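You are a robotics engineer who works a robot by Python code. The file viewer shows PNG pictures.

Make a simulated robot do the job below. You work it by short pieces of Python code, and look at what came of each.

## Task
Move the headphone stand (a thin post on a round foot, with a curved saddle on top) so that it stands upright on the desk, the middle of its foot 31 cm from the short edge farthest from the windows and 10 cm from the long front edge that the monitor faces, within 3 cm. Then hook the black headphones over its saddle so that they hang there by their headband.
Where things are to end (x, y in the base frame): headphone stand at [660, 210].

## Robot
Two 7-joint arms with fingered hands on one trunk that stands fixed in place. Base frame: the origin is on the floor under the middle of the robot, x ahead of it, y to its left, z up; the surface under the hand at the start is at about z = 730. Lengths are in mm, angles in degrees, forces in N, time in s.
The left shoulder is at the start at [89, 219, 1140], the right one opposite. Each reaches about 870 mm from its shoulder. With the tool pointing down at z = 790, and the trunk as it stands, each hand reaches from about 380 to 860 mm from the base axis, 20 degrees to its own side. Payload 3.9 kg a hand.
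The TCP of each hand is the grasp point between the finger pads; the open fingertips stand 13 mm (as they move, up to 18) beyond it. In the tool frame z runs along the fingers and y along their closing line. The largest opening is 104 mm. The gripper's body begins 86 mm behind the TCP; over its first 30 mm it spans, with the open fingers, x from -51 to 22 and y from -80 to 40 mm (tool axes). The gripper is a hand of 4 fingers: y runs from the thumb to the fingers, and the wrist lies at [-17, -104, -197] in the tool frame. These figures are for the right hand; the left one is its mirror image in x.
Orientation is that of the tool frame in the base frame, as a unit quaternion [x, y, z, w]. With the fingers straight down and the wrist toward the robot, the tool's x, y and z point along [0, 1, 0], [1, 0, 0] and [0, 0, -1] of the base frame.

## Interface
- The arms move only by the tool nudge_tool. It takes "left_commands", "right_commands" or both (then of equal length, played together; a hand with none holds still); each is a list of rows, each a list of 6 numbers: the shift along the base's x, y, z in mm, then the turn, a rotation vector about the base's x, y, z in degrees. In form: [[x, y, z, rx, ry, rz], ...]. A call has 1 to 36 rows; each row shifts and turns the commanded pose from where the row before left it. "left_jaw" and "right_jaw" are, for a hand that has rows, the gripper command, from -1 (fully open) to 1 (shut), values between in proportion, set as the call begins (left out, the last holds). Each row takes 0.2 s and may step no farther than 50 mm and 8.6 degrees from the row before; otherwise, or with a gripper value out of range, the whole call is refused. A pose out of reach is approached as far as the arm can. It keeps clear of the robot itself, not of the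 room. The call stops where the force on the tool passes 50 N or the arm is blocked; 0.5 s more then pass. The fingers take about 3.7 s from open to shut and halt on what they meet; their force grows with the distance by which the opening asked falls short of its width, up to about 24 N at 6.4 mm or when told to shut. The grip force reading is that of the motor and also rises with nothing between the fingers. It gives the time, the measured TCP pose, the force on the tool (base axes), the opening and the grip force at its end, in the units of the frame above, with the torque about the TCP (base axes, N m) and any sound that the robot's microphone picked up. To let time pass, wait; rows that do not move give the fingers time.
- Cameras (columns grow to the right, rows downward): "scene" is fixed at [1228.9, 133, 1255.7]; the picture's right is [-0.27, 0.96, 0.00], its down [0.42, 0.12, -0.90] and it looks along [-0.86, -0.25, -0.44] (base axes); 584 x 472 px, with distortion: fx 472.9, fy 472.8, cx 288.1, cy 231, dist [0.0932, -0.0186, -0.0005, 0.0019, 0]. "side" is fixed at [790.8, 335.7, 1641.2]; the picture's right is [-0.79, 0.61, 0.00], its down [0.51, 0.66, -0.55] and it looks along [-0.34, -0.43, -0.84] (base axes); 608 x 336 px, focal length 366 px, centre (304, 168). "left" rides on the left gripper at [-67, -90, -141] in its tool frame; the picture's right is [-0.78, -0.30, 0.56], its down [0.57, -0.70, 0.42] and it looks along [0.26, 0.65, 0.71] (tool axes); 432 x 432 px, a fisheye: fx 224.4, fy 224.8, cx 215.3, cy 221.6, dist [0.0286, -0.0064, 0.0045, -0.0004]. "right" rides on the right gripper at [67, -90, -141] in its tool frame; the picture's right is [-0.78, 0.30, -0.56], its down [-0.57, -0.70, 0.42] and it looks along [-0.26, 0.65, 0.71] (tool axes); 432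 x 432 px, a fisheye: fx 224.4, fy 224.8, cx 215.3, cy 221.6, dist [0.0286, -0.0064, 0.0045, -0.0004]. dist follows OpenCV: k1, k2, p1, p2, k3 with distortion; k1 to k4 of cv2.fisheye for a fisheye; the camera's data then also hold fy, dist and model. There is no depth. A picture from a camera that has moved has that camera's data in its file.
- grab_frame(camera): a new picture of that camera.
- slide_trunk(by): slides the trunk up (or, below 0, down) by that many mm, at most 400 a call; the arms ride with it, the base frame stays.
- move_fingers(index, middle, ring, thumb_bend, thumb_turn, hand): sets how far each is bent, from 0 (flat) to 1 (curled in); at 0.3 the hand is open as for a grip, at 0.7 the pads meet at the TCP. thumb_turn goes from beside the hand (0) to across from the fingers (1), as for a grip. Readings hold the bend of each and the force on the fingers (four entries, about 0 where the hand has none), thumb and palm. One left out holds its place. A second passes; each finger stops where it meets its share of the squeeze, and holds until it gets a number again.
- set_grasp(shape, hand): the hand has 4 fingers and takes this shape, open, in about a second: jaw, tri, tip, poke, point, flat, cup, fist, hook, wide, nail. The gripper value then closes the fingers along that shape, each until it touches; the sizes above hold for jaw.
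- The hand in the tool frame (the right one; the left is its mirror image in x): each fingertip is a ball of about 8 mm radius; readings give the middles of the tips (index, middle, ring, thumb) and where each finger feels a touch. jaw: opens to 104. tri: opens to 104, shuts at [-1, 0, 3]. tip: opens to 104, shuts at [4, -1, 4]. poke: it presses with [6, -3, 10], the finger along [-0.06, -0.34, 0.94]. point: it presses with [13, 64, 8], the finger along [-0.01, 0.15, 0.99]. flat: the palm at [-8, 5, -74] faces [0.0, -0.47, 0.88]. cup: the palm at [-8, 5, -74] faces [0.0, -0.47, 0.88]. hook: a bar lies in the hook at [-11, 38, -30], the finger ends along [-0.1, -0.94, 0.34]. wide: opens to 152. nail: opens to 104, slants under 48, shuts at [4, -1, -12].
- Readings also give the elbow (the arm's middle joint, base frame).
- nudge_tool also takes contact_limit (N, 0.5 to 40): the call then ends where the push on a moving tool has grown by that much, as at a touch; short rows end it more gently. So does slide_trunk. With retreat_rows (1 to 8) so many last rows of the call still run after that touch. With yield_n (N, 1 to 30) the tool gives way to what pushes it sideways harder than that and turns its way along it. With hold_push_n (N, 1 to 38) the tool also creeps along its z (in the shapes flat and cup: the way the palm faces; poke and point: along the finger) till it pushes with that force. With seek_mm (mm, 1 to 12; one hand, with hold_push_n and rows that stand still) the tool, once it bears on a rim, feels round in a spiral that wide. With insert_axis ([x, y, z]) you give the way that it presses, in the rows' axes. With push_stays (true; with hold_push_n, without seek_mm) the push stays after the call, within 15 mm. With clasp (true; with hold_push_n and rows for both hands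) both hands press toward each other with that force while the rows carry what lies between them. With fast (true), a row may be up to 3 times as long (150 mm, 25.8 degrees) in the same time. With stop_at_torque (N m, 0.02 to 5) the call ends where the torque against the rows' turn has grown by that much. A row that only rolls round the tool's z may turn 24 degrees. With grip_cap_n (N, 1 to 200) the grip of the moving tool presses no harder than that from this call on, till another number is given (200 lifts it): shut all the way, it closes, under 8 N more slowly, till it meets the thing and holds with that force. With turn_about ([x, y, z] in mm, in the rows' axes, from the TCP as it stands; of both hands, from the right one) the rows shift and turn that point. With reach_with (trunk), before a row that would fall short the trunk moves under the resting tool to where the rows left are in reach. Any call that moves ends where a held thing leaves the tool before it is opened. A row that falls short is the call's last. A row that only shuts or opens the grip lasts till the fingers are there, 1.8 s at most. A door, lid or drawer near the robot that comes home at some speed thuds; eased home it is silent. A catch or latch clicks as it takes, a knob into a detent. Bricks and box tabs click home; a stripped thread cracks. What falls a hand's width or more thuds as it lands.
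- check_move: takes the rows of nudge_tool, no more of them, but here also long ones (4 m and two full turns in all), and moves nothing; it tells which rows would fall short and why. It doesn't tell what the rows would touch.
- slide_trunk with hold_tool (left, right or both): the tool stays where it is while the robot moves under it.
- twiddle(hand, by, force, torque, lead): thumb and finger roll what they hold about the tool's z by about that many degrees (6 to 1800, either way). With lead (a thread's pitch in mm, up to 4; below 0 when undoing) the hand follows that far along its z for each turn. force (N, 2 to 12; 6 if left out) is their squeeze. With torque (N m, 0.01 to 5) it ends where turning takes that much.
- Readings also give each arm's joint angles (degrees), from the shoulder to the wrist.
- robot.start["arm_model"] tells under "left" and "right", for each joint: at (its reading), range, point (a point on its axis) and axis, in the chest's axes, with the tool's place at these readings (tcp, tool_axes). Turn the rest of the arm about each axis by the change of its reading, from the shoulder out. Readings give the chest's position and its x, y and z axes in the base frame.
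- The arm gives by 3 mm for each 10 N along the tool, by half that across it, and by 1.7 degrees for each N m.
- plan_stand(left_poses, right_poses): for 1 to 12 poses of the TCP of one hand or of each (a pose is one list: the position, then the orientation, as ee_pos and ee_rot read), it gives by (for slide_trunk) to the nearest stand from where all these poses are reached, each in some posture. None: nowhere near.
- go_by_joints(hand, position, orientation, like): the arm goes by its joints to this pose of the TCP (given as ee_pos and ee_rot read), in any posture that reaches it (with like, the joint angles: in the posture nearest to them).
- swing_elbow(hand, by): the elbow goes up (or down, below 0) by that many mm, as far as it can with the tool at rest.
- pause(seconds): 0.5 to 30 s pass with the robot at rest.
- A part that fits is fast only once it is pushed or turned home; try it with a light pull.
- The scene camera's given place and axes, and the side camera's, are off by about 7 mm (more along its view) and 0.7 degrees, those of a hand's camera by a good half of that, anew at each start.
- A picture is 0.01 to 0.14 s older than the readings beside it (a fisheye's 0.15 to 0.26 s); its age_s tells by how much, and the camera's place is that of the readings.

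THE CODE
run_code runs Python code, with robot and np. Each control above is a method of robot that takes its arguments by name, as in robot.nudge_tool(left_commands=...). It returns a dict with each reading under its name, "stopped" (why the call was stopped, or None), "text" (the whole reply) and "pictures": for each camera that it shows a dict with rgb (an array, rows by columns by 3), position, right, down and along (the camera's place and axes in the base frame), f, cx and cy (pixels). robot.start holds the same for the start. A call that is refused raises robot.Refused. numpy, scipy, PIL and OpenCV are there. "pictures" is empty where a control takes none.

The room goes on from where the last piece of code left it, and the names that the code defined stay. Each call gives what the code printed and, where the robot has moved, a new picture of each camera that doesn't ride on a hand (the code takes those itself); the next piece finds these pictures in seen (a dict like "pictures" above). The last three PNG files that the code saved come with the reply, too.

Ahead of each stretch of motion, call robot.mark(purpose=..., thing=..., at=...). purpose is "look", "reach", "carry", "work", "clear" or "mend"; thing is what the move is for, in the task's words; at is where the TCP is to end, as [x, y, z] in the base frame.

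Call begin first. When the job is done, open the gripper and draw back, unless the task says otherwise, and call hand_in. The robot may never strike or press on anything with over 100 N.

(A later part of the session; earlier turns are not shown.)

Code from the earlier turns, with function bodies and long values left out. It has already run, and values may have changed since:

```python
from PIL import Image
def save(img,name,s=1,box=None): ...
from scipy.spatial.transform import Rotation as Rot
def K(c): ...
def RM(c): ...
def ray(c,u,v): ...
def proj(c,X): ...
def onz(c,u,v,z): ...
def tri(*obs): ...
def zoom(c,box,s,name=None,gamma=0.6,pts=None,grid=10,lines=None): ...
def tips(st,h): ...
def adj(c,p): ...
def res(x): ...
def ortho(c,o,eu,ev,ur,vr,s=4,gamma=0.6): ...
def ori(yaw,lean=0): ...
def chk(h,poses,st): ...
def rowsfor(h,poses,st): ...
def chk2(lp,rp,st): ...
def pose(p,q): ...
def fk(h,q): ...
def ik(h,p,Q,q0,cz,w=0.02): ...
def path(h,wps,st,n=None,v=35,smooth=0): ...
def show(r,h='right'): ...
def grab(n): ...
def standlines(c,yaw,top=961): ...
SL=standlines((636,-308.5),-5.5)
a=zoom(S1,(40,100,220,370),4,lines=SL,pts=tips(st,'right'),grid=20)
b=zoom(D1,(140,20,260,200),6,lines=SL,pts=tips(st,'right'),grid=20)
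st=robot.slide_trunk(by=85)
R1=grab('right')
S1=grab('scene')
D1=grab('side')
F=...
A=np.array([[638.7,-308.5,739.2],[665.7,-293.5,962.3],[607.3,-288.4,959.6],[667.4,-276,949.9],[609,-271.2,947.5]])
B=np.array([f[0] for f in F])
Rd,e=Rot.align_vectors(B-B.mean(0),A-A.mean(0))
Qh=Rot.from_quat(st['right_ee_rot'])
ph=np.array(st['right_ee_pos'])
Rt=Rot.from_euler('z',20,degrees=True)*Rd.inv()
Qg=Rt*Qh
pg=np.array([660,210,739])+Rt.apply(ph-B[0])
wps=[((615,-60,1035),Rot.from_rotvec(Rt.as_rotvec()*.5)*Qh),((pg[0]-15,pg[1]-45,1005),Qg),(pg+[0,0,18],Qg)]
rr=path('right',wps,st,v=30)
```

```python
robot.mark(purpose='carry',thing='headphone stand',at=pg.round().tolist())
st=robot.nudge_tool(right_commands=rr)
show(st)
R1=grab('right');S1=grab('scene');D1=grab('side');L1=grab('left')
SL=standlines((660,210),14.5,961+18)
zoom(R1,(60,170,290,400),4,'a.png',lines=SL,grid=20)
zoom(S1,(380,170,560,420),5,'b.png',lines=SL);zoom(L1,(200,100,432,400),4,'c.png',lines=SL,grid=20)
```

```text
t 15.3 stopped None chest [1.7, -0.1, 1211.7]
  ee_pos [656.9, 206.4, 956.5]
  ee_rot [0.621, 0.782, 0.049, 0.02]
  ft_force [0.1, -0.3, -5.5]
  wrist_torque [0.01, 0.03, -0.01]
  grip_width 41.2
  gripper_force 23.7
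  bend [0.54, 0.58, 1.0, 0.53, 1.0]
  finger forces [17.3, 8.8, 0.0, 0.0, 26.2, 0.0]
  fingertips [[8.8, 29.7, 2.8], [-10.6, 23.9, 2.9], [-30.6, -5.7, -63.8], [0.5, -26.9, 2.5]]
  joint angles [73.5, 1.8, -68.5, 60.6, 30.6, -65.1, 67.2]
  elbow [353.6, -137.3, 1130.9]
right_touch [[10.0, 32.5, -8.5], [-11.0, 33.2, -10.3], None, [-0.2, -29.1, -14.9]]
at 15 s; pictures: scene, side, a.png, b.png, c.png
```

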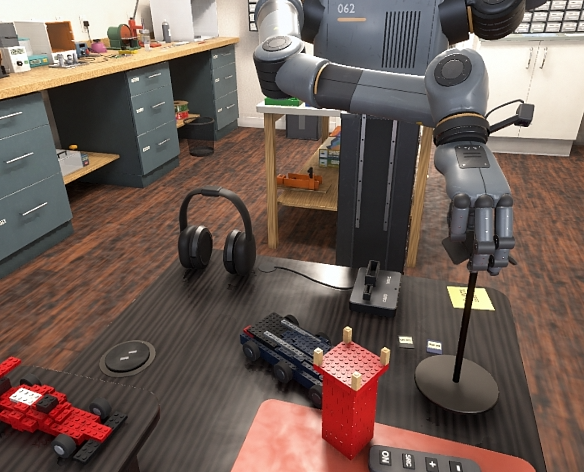

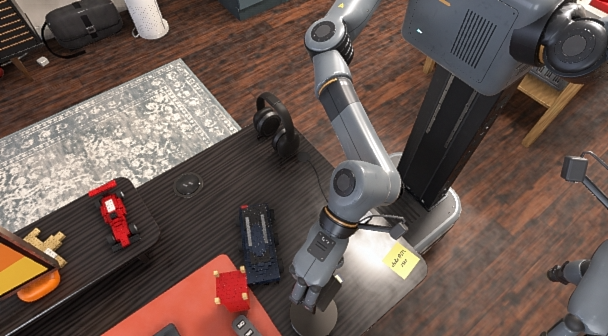

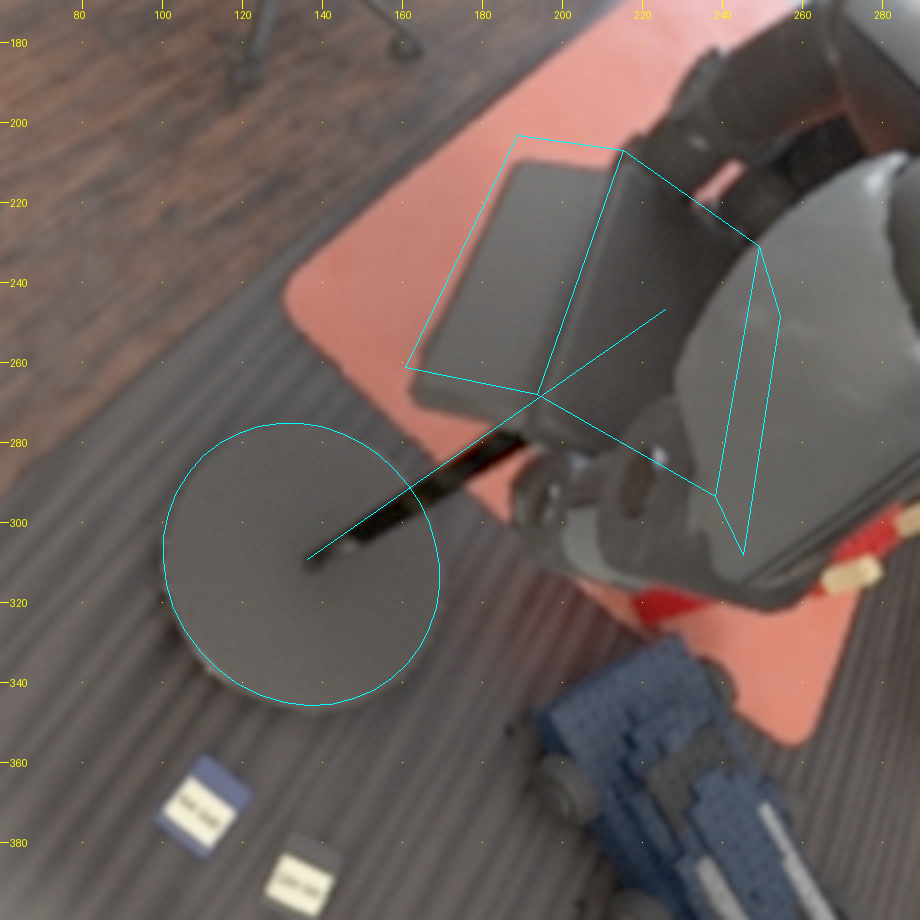

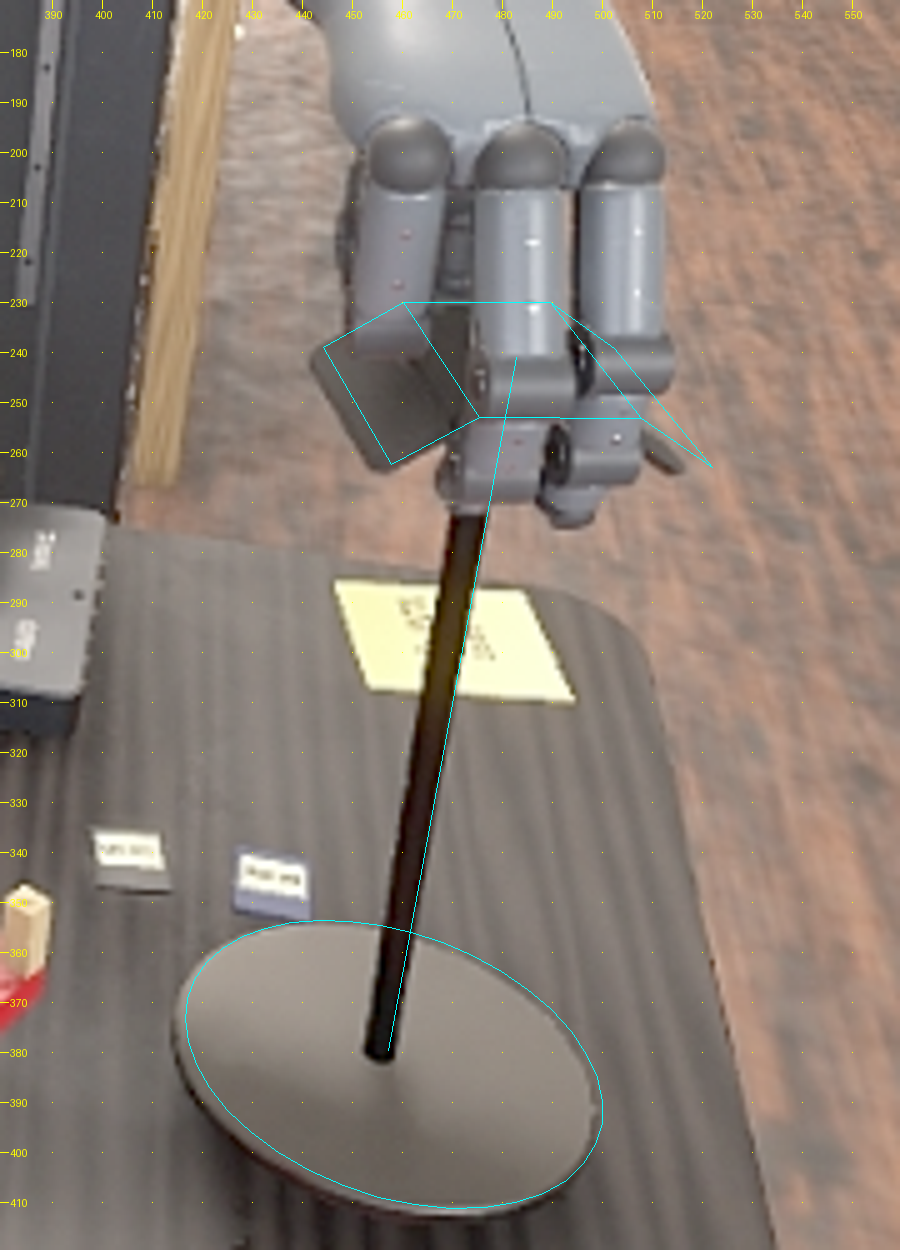

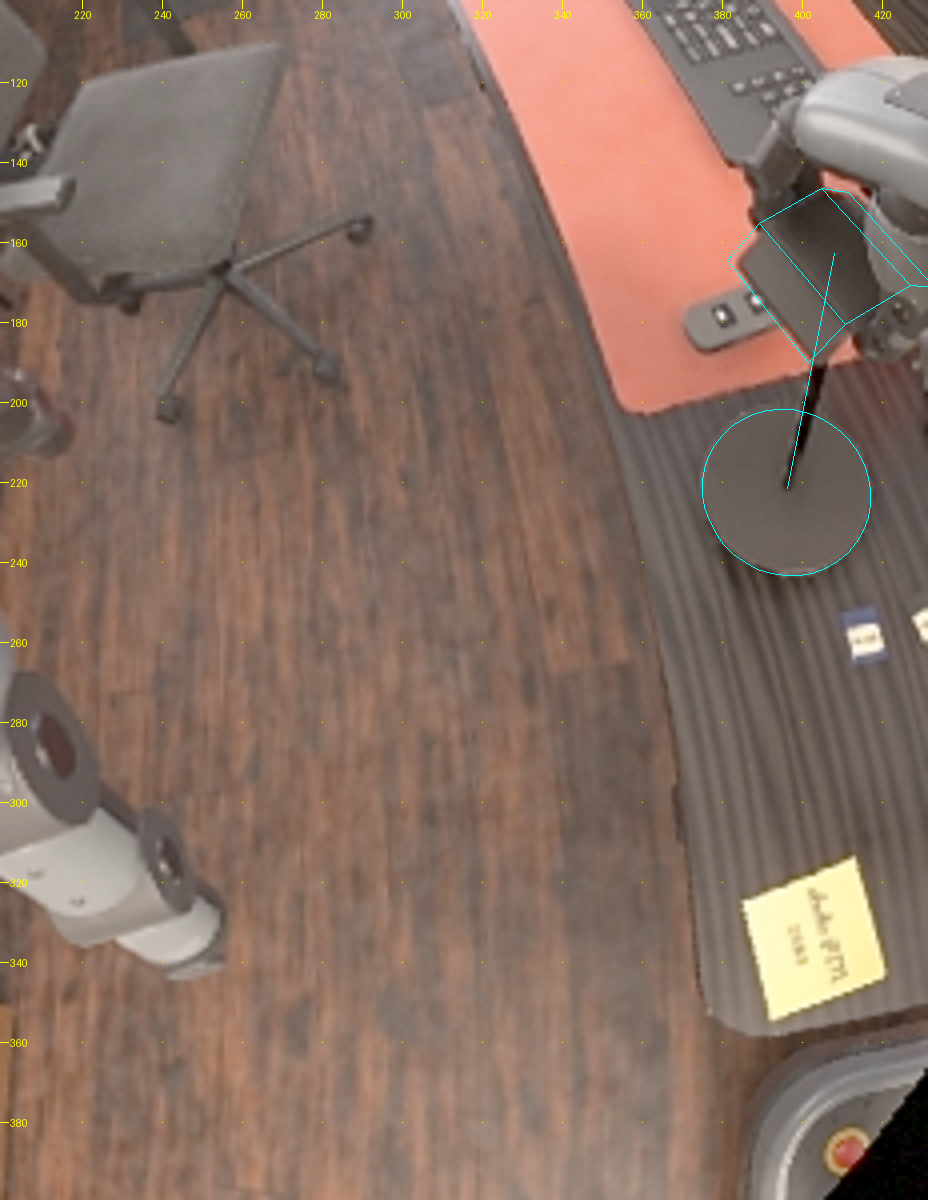

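```python
st=robot.nudge_tool(right_commands=[[0,0.5,-5,0,0,0],[0,0.5,-5,0,0,0],[0,0,-3,0,0,0]]+[[0,0,-1.5,0,0,0]]*8,contact_limit=5)
show(st)
R1=grab('right');S1=grab('scene')
SL=standlines((660,210),14.5,961)
zoom(S1,(380,170,560,440),4,'b.png',lines=SL)
```

```text
t 17.9 stopped stopped in row 10 (right hand): the force on the tool changed by as much as was asked; the commanded pose now lies on the row's line, as far along as the tool got chest [1.3, -0.1, 1211.6]
  ee_pos [655.8, 206.9, 940.1]
  ee_rot [0.621, 0.782, 0.049, 0.02]
  ft_force [0.2, 0.7, -4.7]
  wrist_torque [0.0, 0.01, -0.01]
  grip_width 40.3
  gripper_force 24.2
  bend [0.53, 0.58, 1.0, 0.53, 1.0]
  finger forces [18.3, 9.7, 0.0, 0.1, 27.9, 0.0]
  fingertips [[10.0, 29.3, 2.8], [-10.4, 25.1, 2.6], [-31.1, -3.6, -63.7], [-0.9, -25.8, 2.4]]
  joint angles [72.3, 0.6, -69.4, 58.7, 29.4, -63.4, 67.8]
  elbow [347.0, -134.3, 1125.4]
right_touch [[10.9, 32.9, -13.5], [-10.7, 33.7, -10.1], None, [1.0, -28.8, -16.2]]
at 18 s; pictures: scene, side, b.png
```

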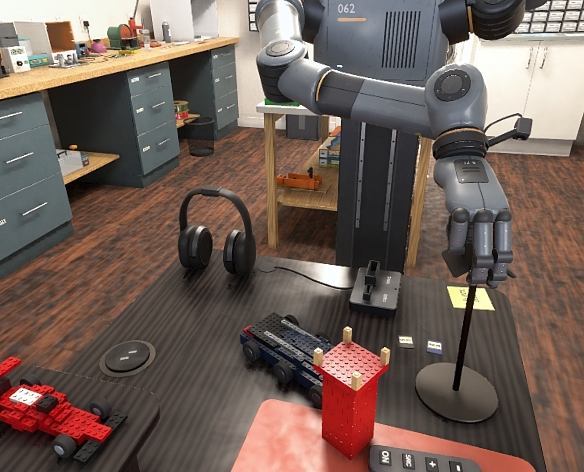

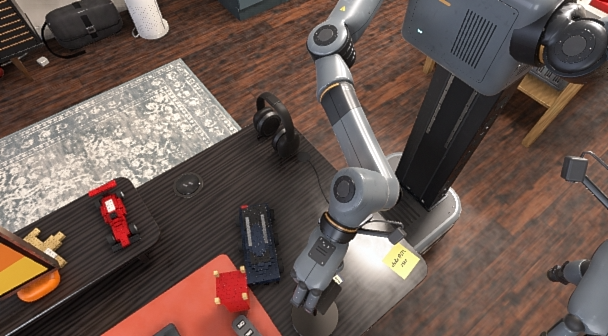

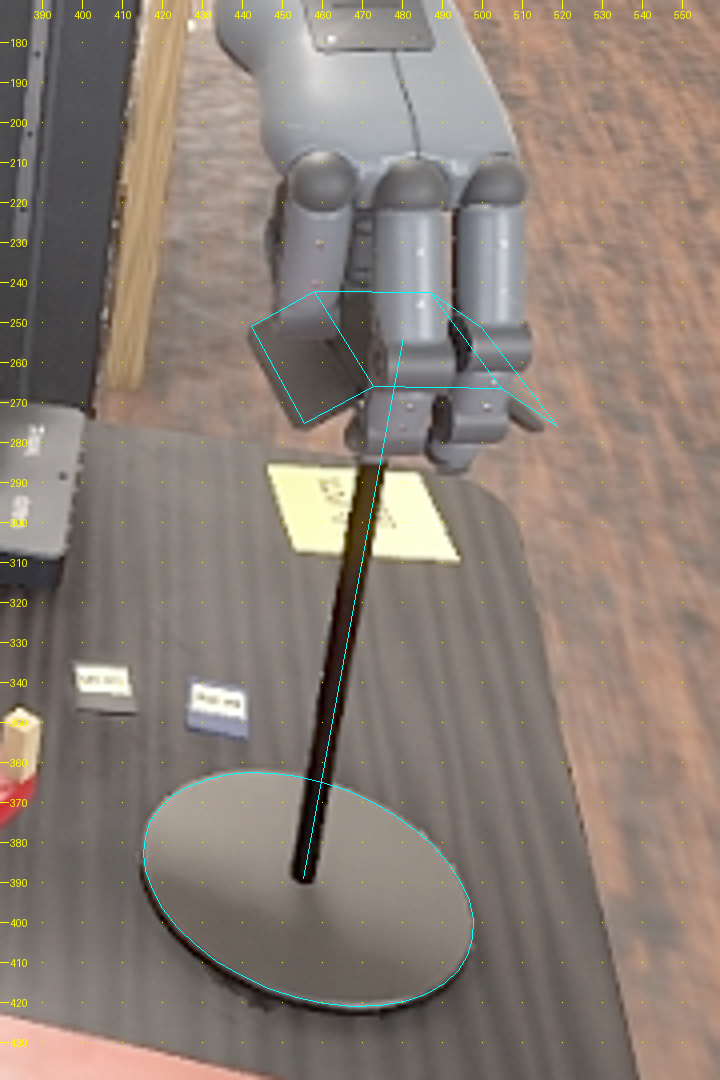

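```python
robot.mark(purpose='clear',thing='headphone stand',at=[656,207,1024])
st=robot.nudge_tool(right_commands=[[0,0,-1.2,0,0,0]]+[[0]*6]*7,right_jaw=-0.7)
show(st)
if st['right_grip_width']>80:
    st=robot.slide_trunk(by=85);show(st)
R1=grab('right');S1=grab('scene');D1=grab('side');L1=grab('left')
zoom(R1,(70,200,260,400),5,'a.png',lines=SL,grid=10)
zoom(S1,(380,200,560,440),5,'b.png',lines=SL);zoom(L1,(340,150,432,290),7,'c.png',lines=SL,grid=10)
```

```text
t 19.8 stopped None chest [-0.9, 0.2, 1211.1]
  ee_pos [656.3, 208.4, 938.2]
  ee_rot [0.62, 0.783, 0.049, 0.021]
  ft_force [-0.7, 0.2, 0.0]
  wrist_torque [0.01, 0.01, 0.02]
  grip_width 88.4
  gripper_force 0.1
  bend [0.36, 0.36, 0.95, 0.36, 0.98]
  finger forces [0.0, 0.0, 0.0, 0.0, 0.1, 0.0]
  fingertips [[12.0, 51.7, 3.4], [-11.2, 52.1, 4.3], [-29.8, -7.8, -53.5], [-0.9, -53.3, 3.2]]
  joint angles [72.1, 0.6, -69.5, 58.7, 29.1, -63.1, 67.9]
  elbow [349.9, -136.0, 1124.0]
t 21.4 stopped None chest [0.6, 0.7, 1296.4]
  ee_pos [657.2, 208.9, 1023.1]
  ee_rot [0.62, 0.783, 0.049, 0.021]
  ft_force [0.2, 1.0, -0.4]
  wrist_torque [-0.01, -0.01, -0.01]
  grip_width 88.4
  gripper_force 0.1
  bend [0.36, 0.36, 0.95, 0.36, 0.98]
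  finger forces [0.0, 0.0, 0.1, 0.1, 0.0, 0.0]
  fingertips [[12.0, 51.7, 3.4], [-11.2, 52.1, 4.3], [-29.8, -7.8, -53.5], [-0.9, -53.3, 3.2]]
  joint angles [72.1, 0.6, -69.5, 58.5, 29.1, -63.0, 67.8]
  elbow [346.6, -136.9, 1209.9]
at 21 s; pictures: scene, side, a.png, b.png, c.png
```

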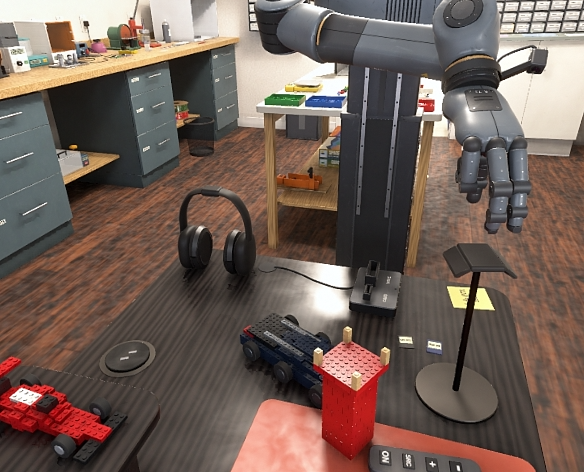

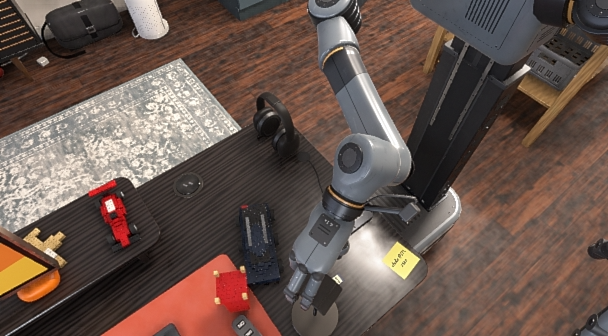

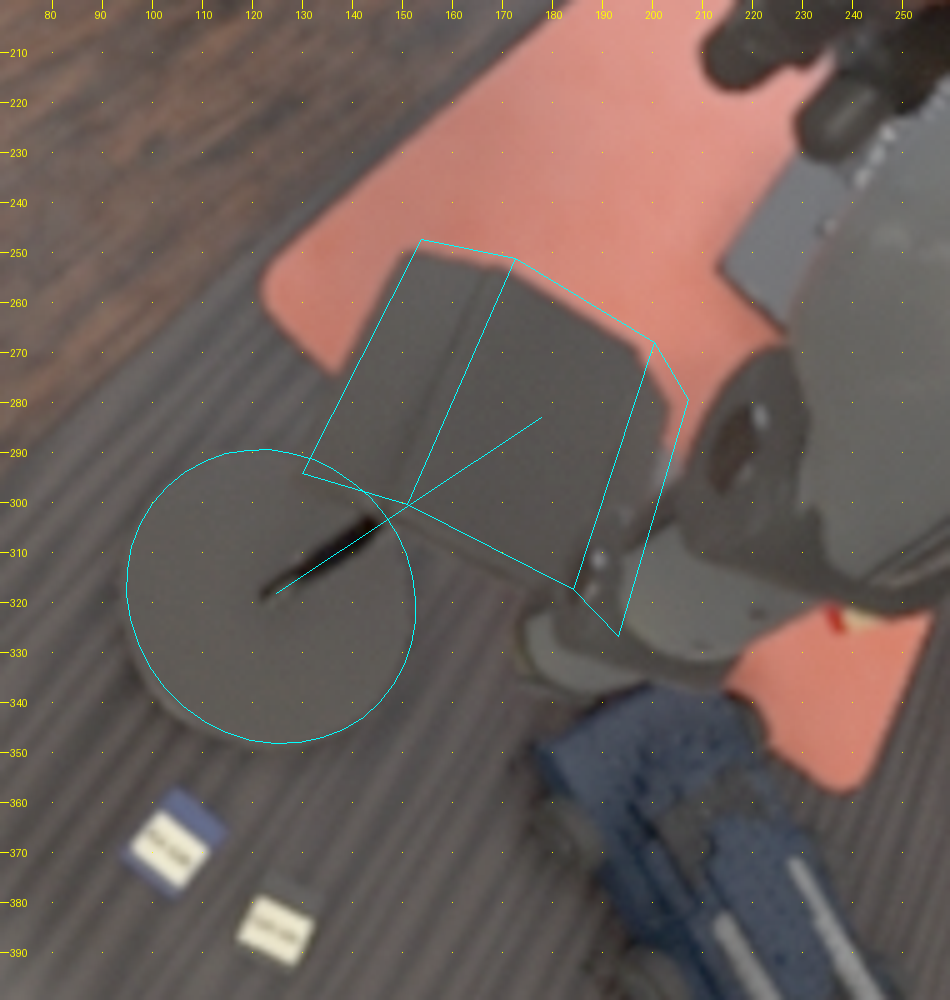

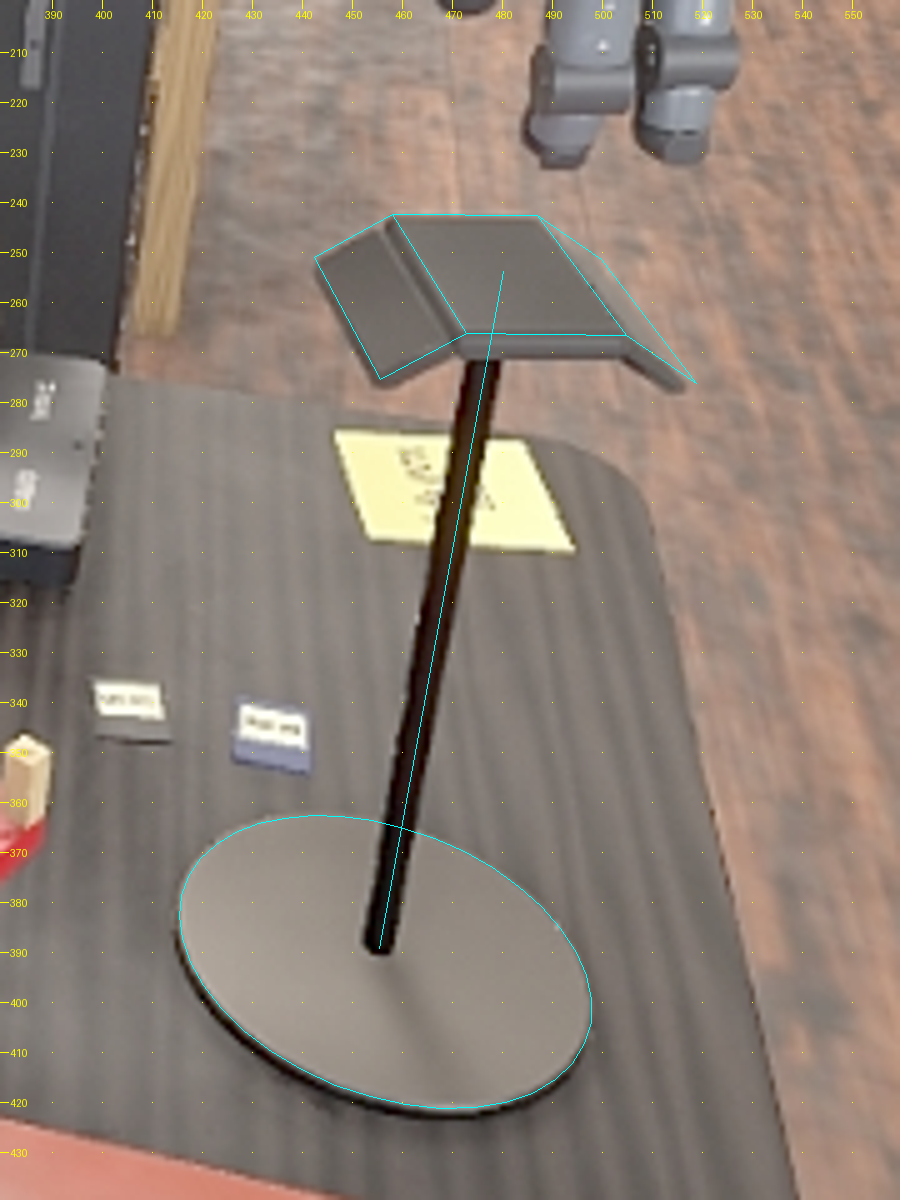

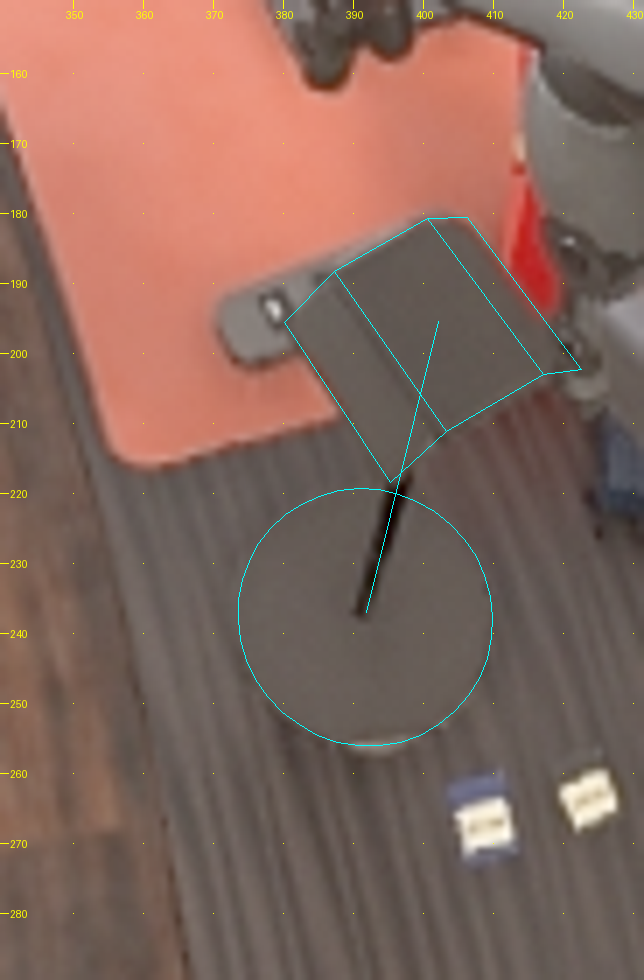

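```python
print(tri((S1,455.5,389),(R1,122.5,318.3),(L1,390.7,237)))
Rst,Sst,Lst=R1,S1,L1
ax=np.array([np.cos(np.radians(14.5)),np.sin(np.radians(14.5)),0]);G=np.array([659,210.,0])
t=chk('right',[((560,20,1015),ori(9)),((450,-225,975),ori(2)),((430,-263,945),ori(1)),((430,-263,910),ori(1)),((432,-262,950),ori(1)),((470,-130,995),ori(5)),(G-100*ax+[0,0,995],ori(14.5)),(G+[0,0,995],ori(14.5)),(G+[0,0,962],ori(14.5))],st)
print(t)
if t.startswith('every'):
    robot.mark(purpose='reach',thing='black headphones',at=[430,-263,912])
    st=robot.nudge_tool(right_commands=path('right',[((560,20,1015),ori(9)),((450,-225,975),ori(2)),((430,-263,945),ori(1))],st,v=40),right_jaw=-0.15)
    show(st)
    R1=grab('right');S1=grab('scene');D1=grab('side')
    def boxlines(c,yaw,h=(14,17,5.5)):
        M=Rot.from_euler('z',yaw,degrees=True)
        Ls=[[(sx*h[0],sy*h[1],sz*h[2]) for sx,sy in[(-1,-1),(-1,1),(1,1),(1,-1),(-1,-1)]] for sz in(-1,1)]
        return [M.apply(np.array(l))+np.array(c) for l in Ls]
    BL=boxlines((429.5,-264,909),1)
    zoom(R1,(90,190,290,390),5,'a.png',lines=BL,pts=tips(st,'right'))
    zoom(S1,(165,130,265,230),9,'b.png',lines=BL,pts=tips(st,'right'))
```

```text
(array([659. , 212.1, 737. ]), [[1.4, 0.5], [1.0, -0.5], [0.5, 0.7]])
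every row is in reach
right fingertips at the last pose, as now bent (base frame): [[705.0, 234.0, 958.0], [711.0, 212.0, 958.0], [659.0, 178.0, 1016.0], [607.0, 196.0, 959.0]]
t 25.9 stopped None chest [0.4, 0.2, 1296.9]
  ee_pos [429.1, -264.1, 945.4]
  ee_rot [0.701, 0.714, -0.001, -0.002]
  ft_force [-0.3, -0.3, 0.3]
  wrist_torque [0.03, -0.01, 0.02]
  grip_width 59.7
  gripper_force 0.0
  bend [0.47, 0.47, 0.95, 0.47, 0.99]
  finger forces [0.1, 0.1, 0.1, 0.0, 0.1, 0.0]
  fingertips [[9.8, 36.6, 4.2], [-10.7, 37.9, 4.2], [-29.8, -7.8, -53.5], [0.2, -37.8, 3.2]]
  joint angles [4.5, 90.2, -47.7, 138.1, 13.1, -48.9, 81.7]
  elbow [102.4, -512.2, 1276.5]
at 26 s; pictures: scene, side, a.png, b.png
```

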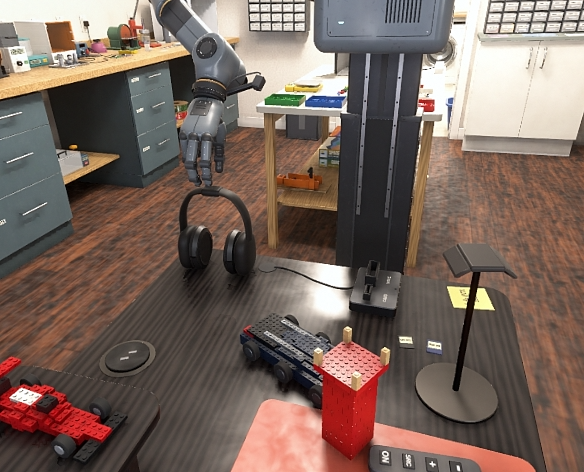

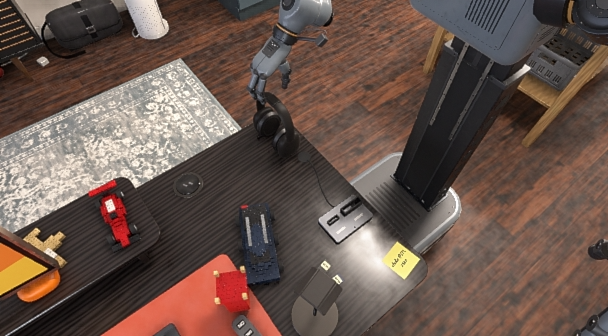

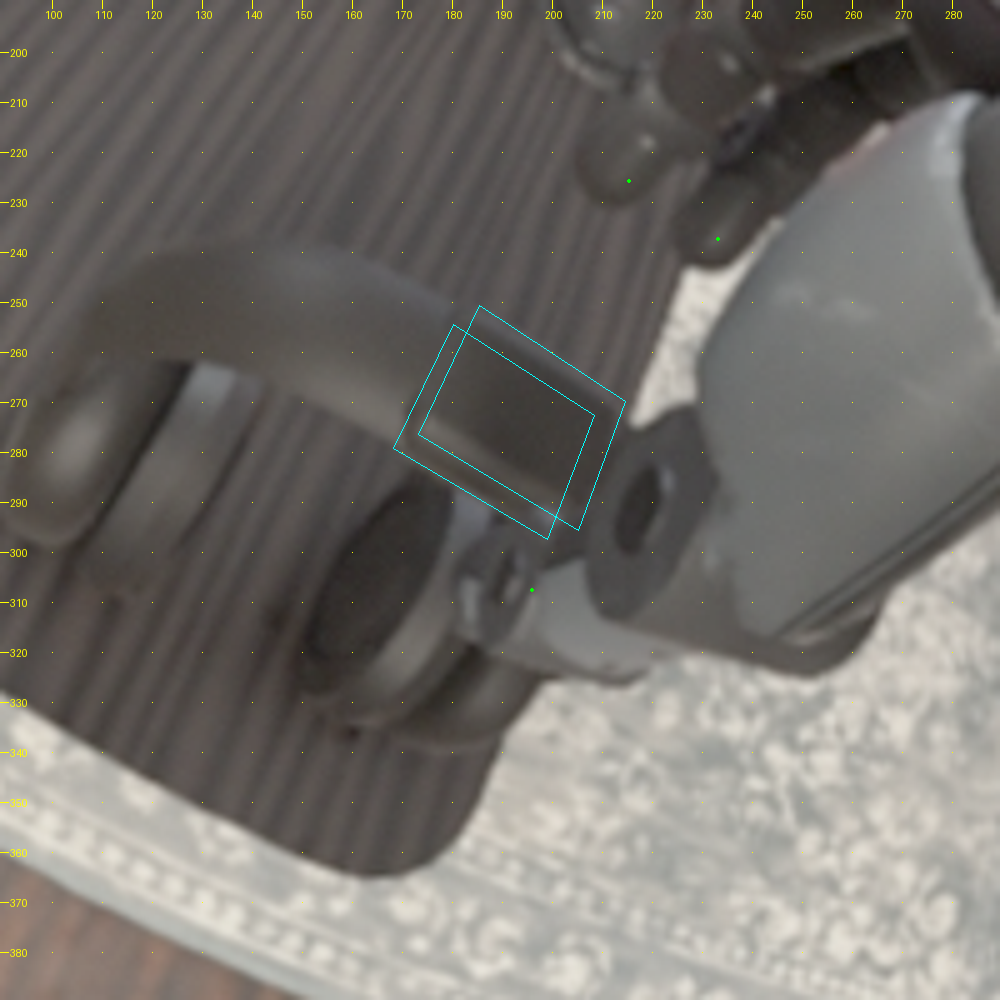

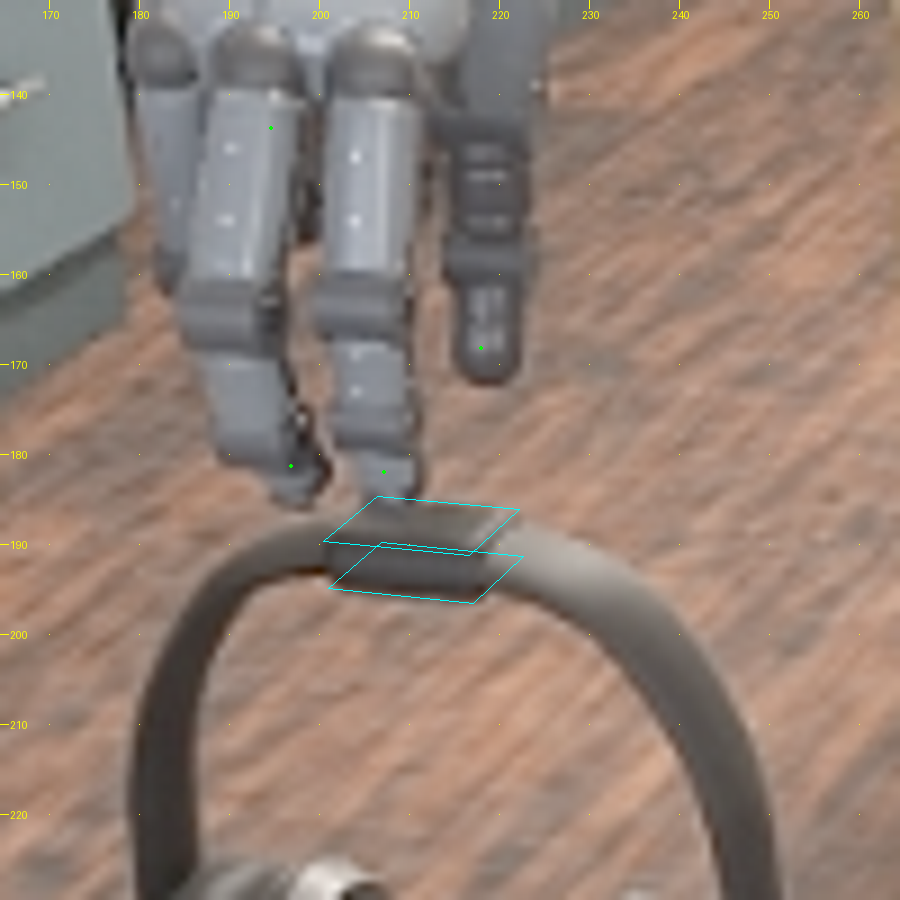

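```python
st=robot.nudge_tool(right_commands=[[0,0,z,0,0,0] for z in (-7,-12,-9,-4,-1)])
show(st)
st=robot.nudge_tool(right_commands=[[0]*6],right_jaw=1,grip_cap_n=15)
show(st)
R1=grab('right');S1=grab('scene');D1=grab('side')
zoom(R1,(90,190,290,390),5,'a.png',lines=BL,pts=tips(st,'right'))
zoom(S1,(160,140,280,290),7,'b.png',lines=BL,pts=tips(st,'right'))
```

```text
t 27.2 stopped None chest [0.2, 0.2, 1296.7]
  ee_pos [428.0, -263.1, 910.3]
  ee_rot [0.701, 0.714, -0.001, -0.002]
  ft_force [-0.4, -0.3, 0.4]
  wrist_torque [0.01, 0.0, -0.02]
  grip_width 59.7
  gripper_force 0.0
  bend [0.47, 0.47, 0.95, 0.47, 0.99]
  finger forces [0.0, 0.0, 0.0, 0.0, 0.1, 0.1]
  fingertips [[9.8, 36.6, 4.2], [-10.7, 37.9, 4.2], [-29.8, -7.8, -53.5], [0.2, -37.8, 3.2]]
  joint angles [4.5, 85.1, -51.5, 133.4, 7.9, -47.9, 81.9]
  elbow [100.5, -507.9, 1251.3]
t 29.3 stopped None chest [0.4, 0.2, 1296.7]
  ee_pos [428.1, -263.1, 910.0]
  ee_rot [0.701, 0.714, -0.001, -0.002]
  ft_force [0.7, -0.3, 0.7]
  wrist_torque [0.01, 0.01, 0.01]
  grip_width 24.2
  gripper_force 15.2
  bend [0.62, 0.62, 0.98, 0.6, 1.0]
  finger forces [7.7, 6.8, 0.0, 0.0, 14.5, 0.0]
  fingertips [[8.2, 19.4, 4.3], [-11.7, 18.9, 3.2], [-30.2, -6.9, -59.3], [-0.3, -22.0, 3.0]]
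  joint angles [4.5, 85.1, -51.5, 133.3, 7.8, -47.9, 81.9]
  elbow [100.5, -507.9, 1251.3]
right_touch [[7.6, 13.0, 4.5], [-11.0, 13.6, 3.0], None, [0.1, -17.3, 2.7]]
at 29 s; pictures: scene, side, a.png, b.png
```

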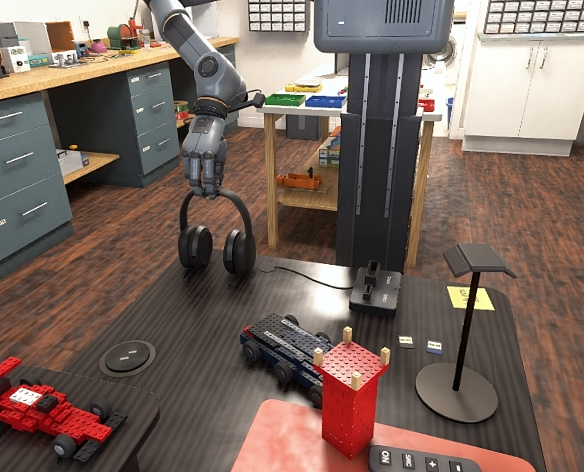

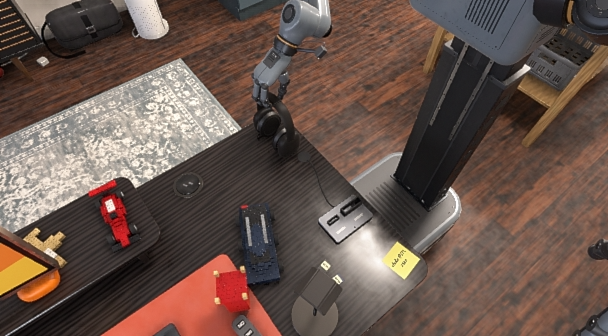

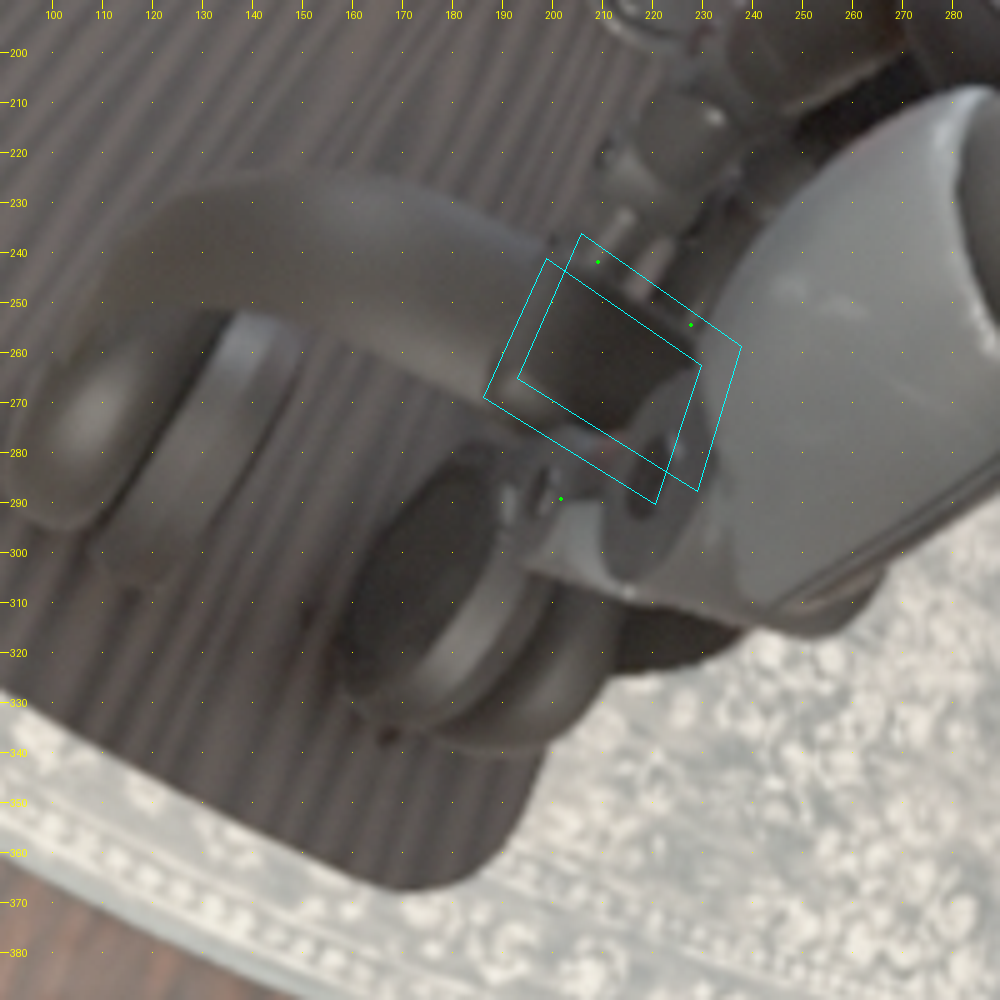

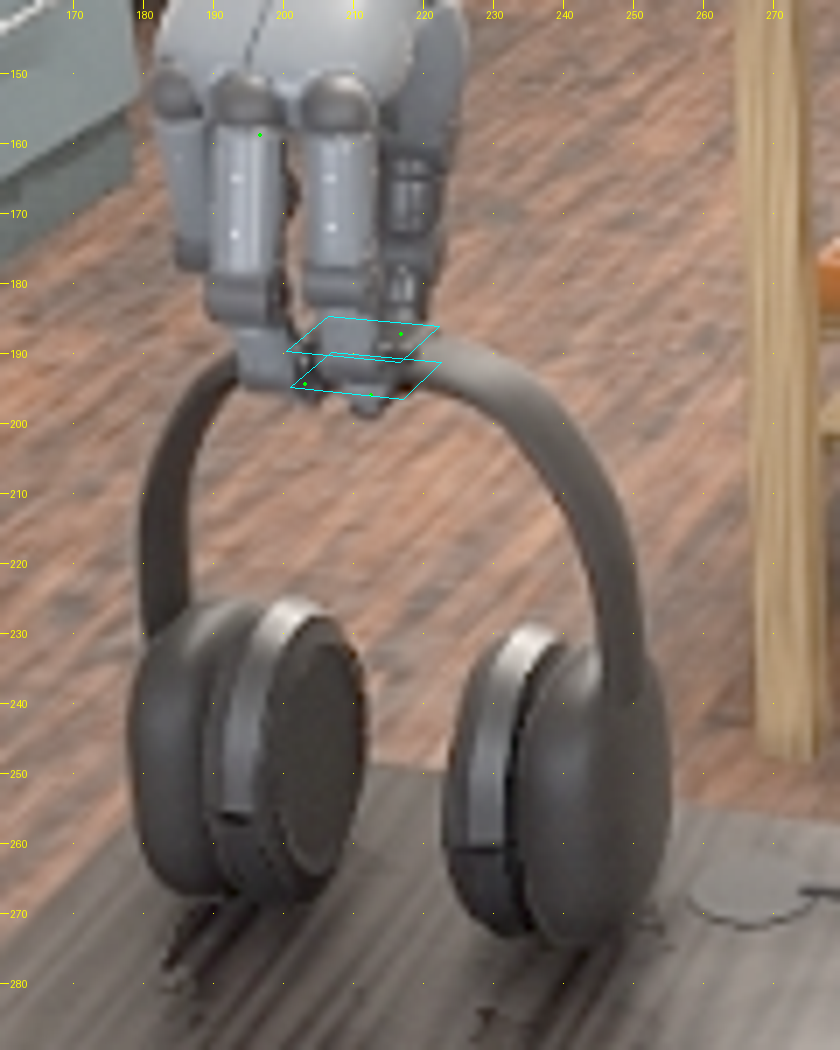

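```python
G=np.array([659,211.,0]);Rg=R1
robot.mark(purpose='carry',thing='black headphones',at=[659,211,971])
st=robot.nudge_tool(right_commands=[[0,0,z,0,0,0] for z in (4,10,14,10,4)])
show(st)
if st['stopped'] is None and 21<st['right_grip_width']<28 and st['right_finger forces'][4]>10:
    st=robot.nudge_tool(right_commands=path('right',[((465,-140,992),ori(5)),((520,80,995),ori(12)),(G-100*ax+[0,0,995],ori(14.5))],st,v=30))
    show(st)
R1=grab('right');S1=grab('scene');D1=grab('side');L1=grab('left')
SL=standlines(G,14.5,961)
Image.fromarray(np.hstack([zoom(c,(80,140,290,390),4,pts=None,grid=20) for c in (Rg,R1)])).save('a.png')
zoom(S1,(360,150,560,430),4.5,'b.png',pts=tips(st,'right'),grid=20)
Image.fromarray(np.hstack([zoom(L1,(332,160,432,340),6,grid=20),zoom(D1,(270,156,420,336),6,grid=20)])).save('c.png')
```

```text
t 30.8 stopped None chest [0.5, -1.2, 1295.5]
  ee_pos [428.7, -264.1, 955.5]
  ee_rot [0.701, 0.714, -0.001, -0.002]
  ft_force [0.0, 0.7, -1.8]
  wrist_torque [0.0, -0.05, -0.03]
  grip_width 22.7
  gripper_force 15.2
  bend [0.62, 0.62, 1.0, 0.6, 1.0]
  finger forces [7.3, 6.9, 0.0, 0.0, 14.2, 0.0]
  fingertips [[8.2, 18.8, 4.0], [-11.3, 19.0, 4.2], [-29.6, -5.0, -63.7], [0.0, -23.0, 3.0]]
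  joint angles [5.5, 92.4, -47.4, 139.6, 14.6, -48.7, 82.3]
  elbow [98.6, -512.6, 1290.3]
right_touch [[8.7, 13.5, 4.6], [-10.3, 12.6, 3.5], None, [0.0, -17.3, 3.4]]
t 35.1 stopped None chest [0.7, -0.7, 1295.8]
  ee_pos [563.8, 186.4, 992.1]
  ee_rot [0.61, 0.792, 0.001, 0.003]
  ft_force [-0.8, -0.3, -2.3]
  wrist_torque [-0.01, -0.04, 0.0]
  grip_width 22.3
  gripper_force 14.7
  bend [0.62, 0.62, 1.0, 0.6, 1.0]
  finger forces [7.6, 6.6, 0.1, 0.0, 14.0, 0.0]
  fingertips [[8.2, 18.8, 4.0], [-11.2, 17.7, 4.2], [-30.1, -3.7, -64.5], [1.6, -22.9, 3.6]]
  joint angles [61.7, 7.1, -70.0, 81.4, 24.7, -77.0, 70.5]
  elbow [340.1, -182.6, 1166.5]
right_touch [[8.4, 12.9, 3.7], [-11.1, 13.1, 4.0], None, [0.8, -17.1, 3.3]]
at 35 s; pictures: scene, side, a.png, b.png, c.png
```

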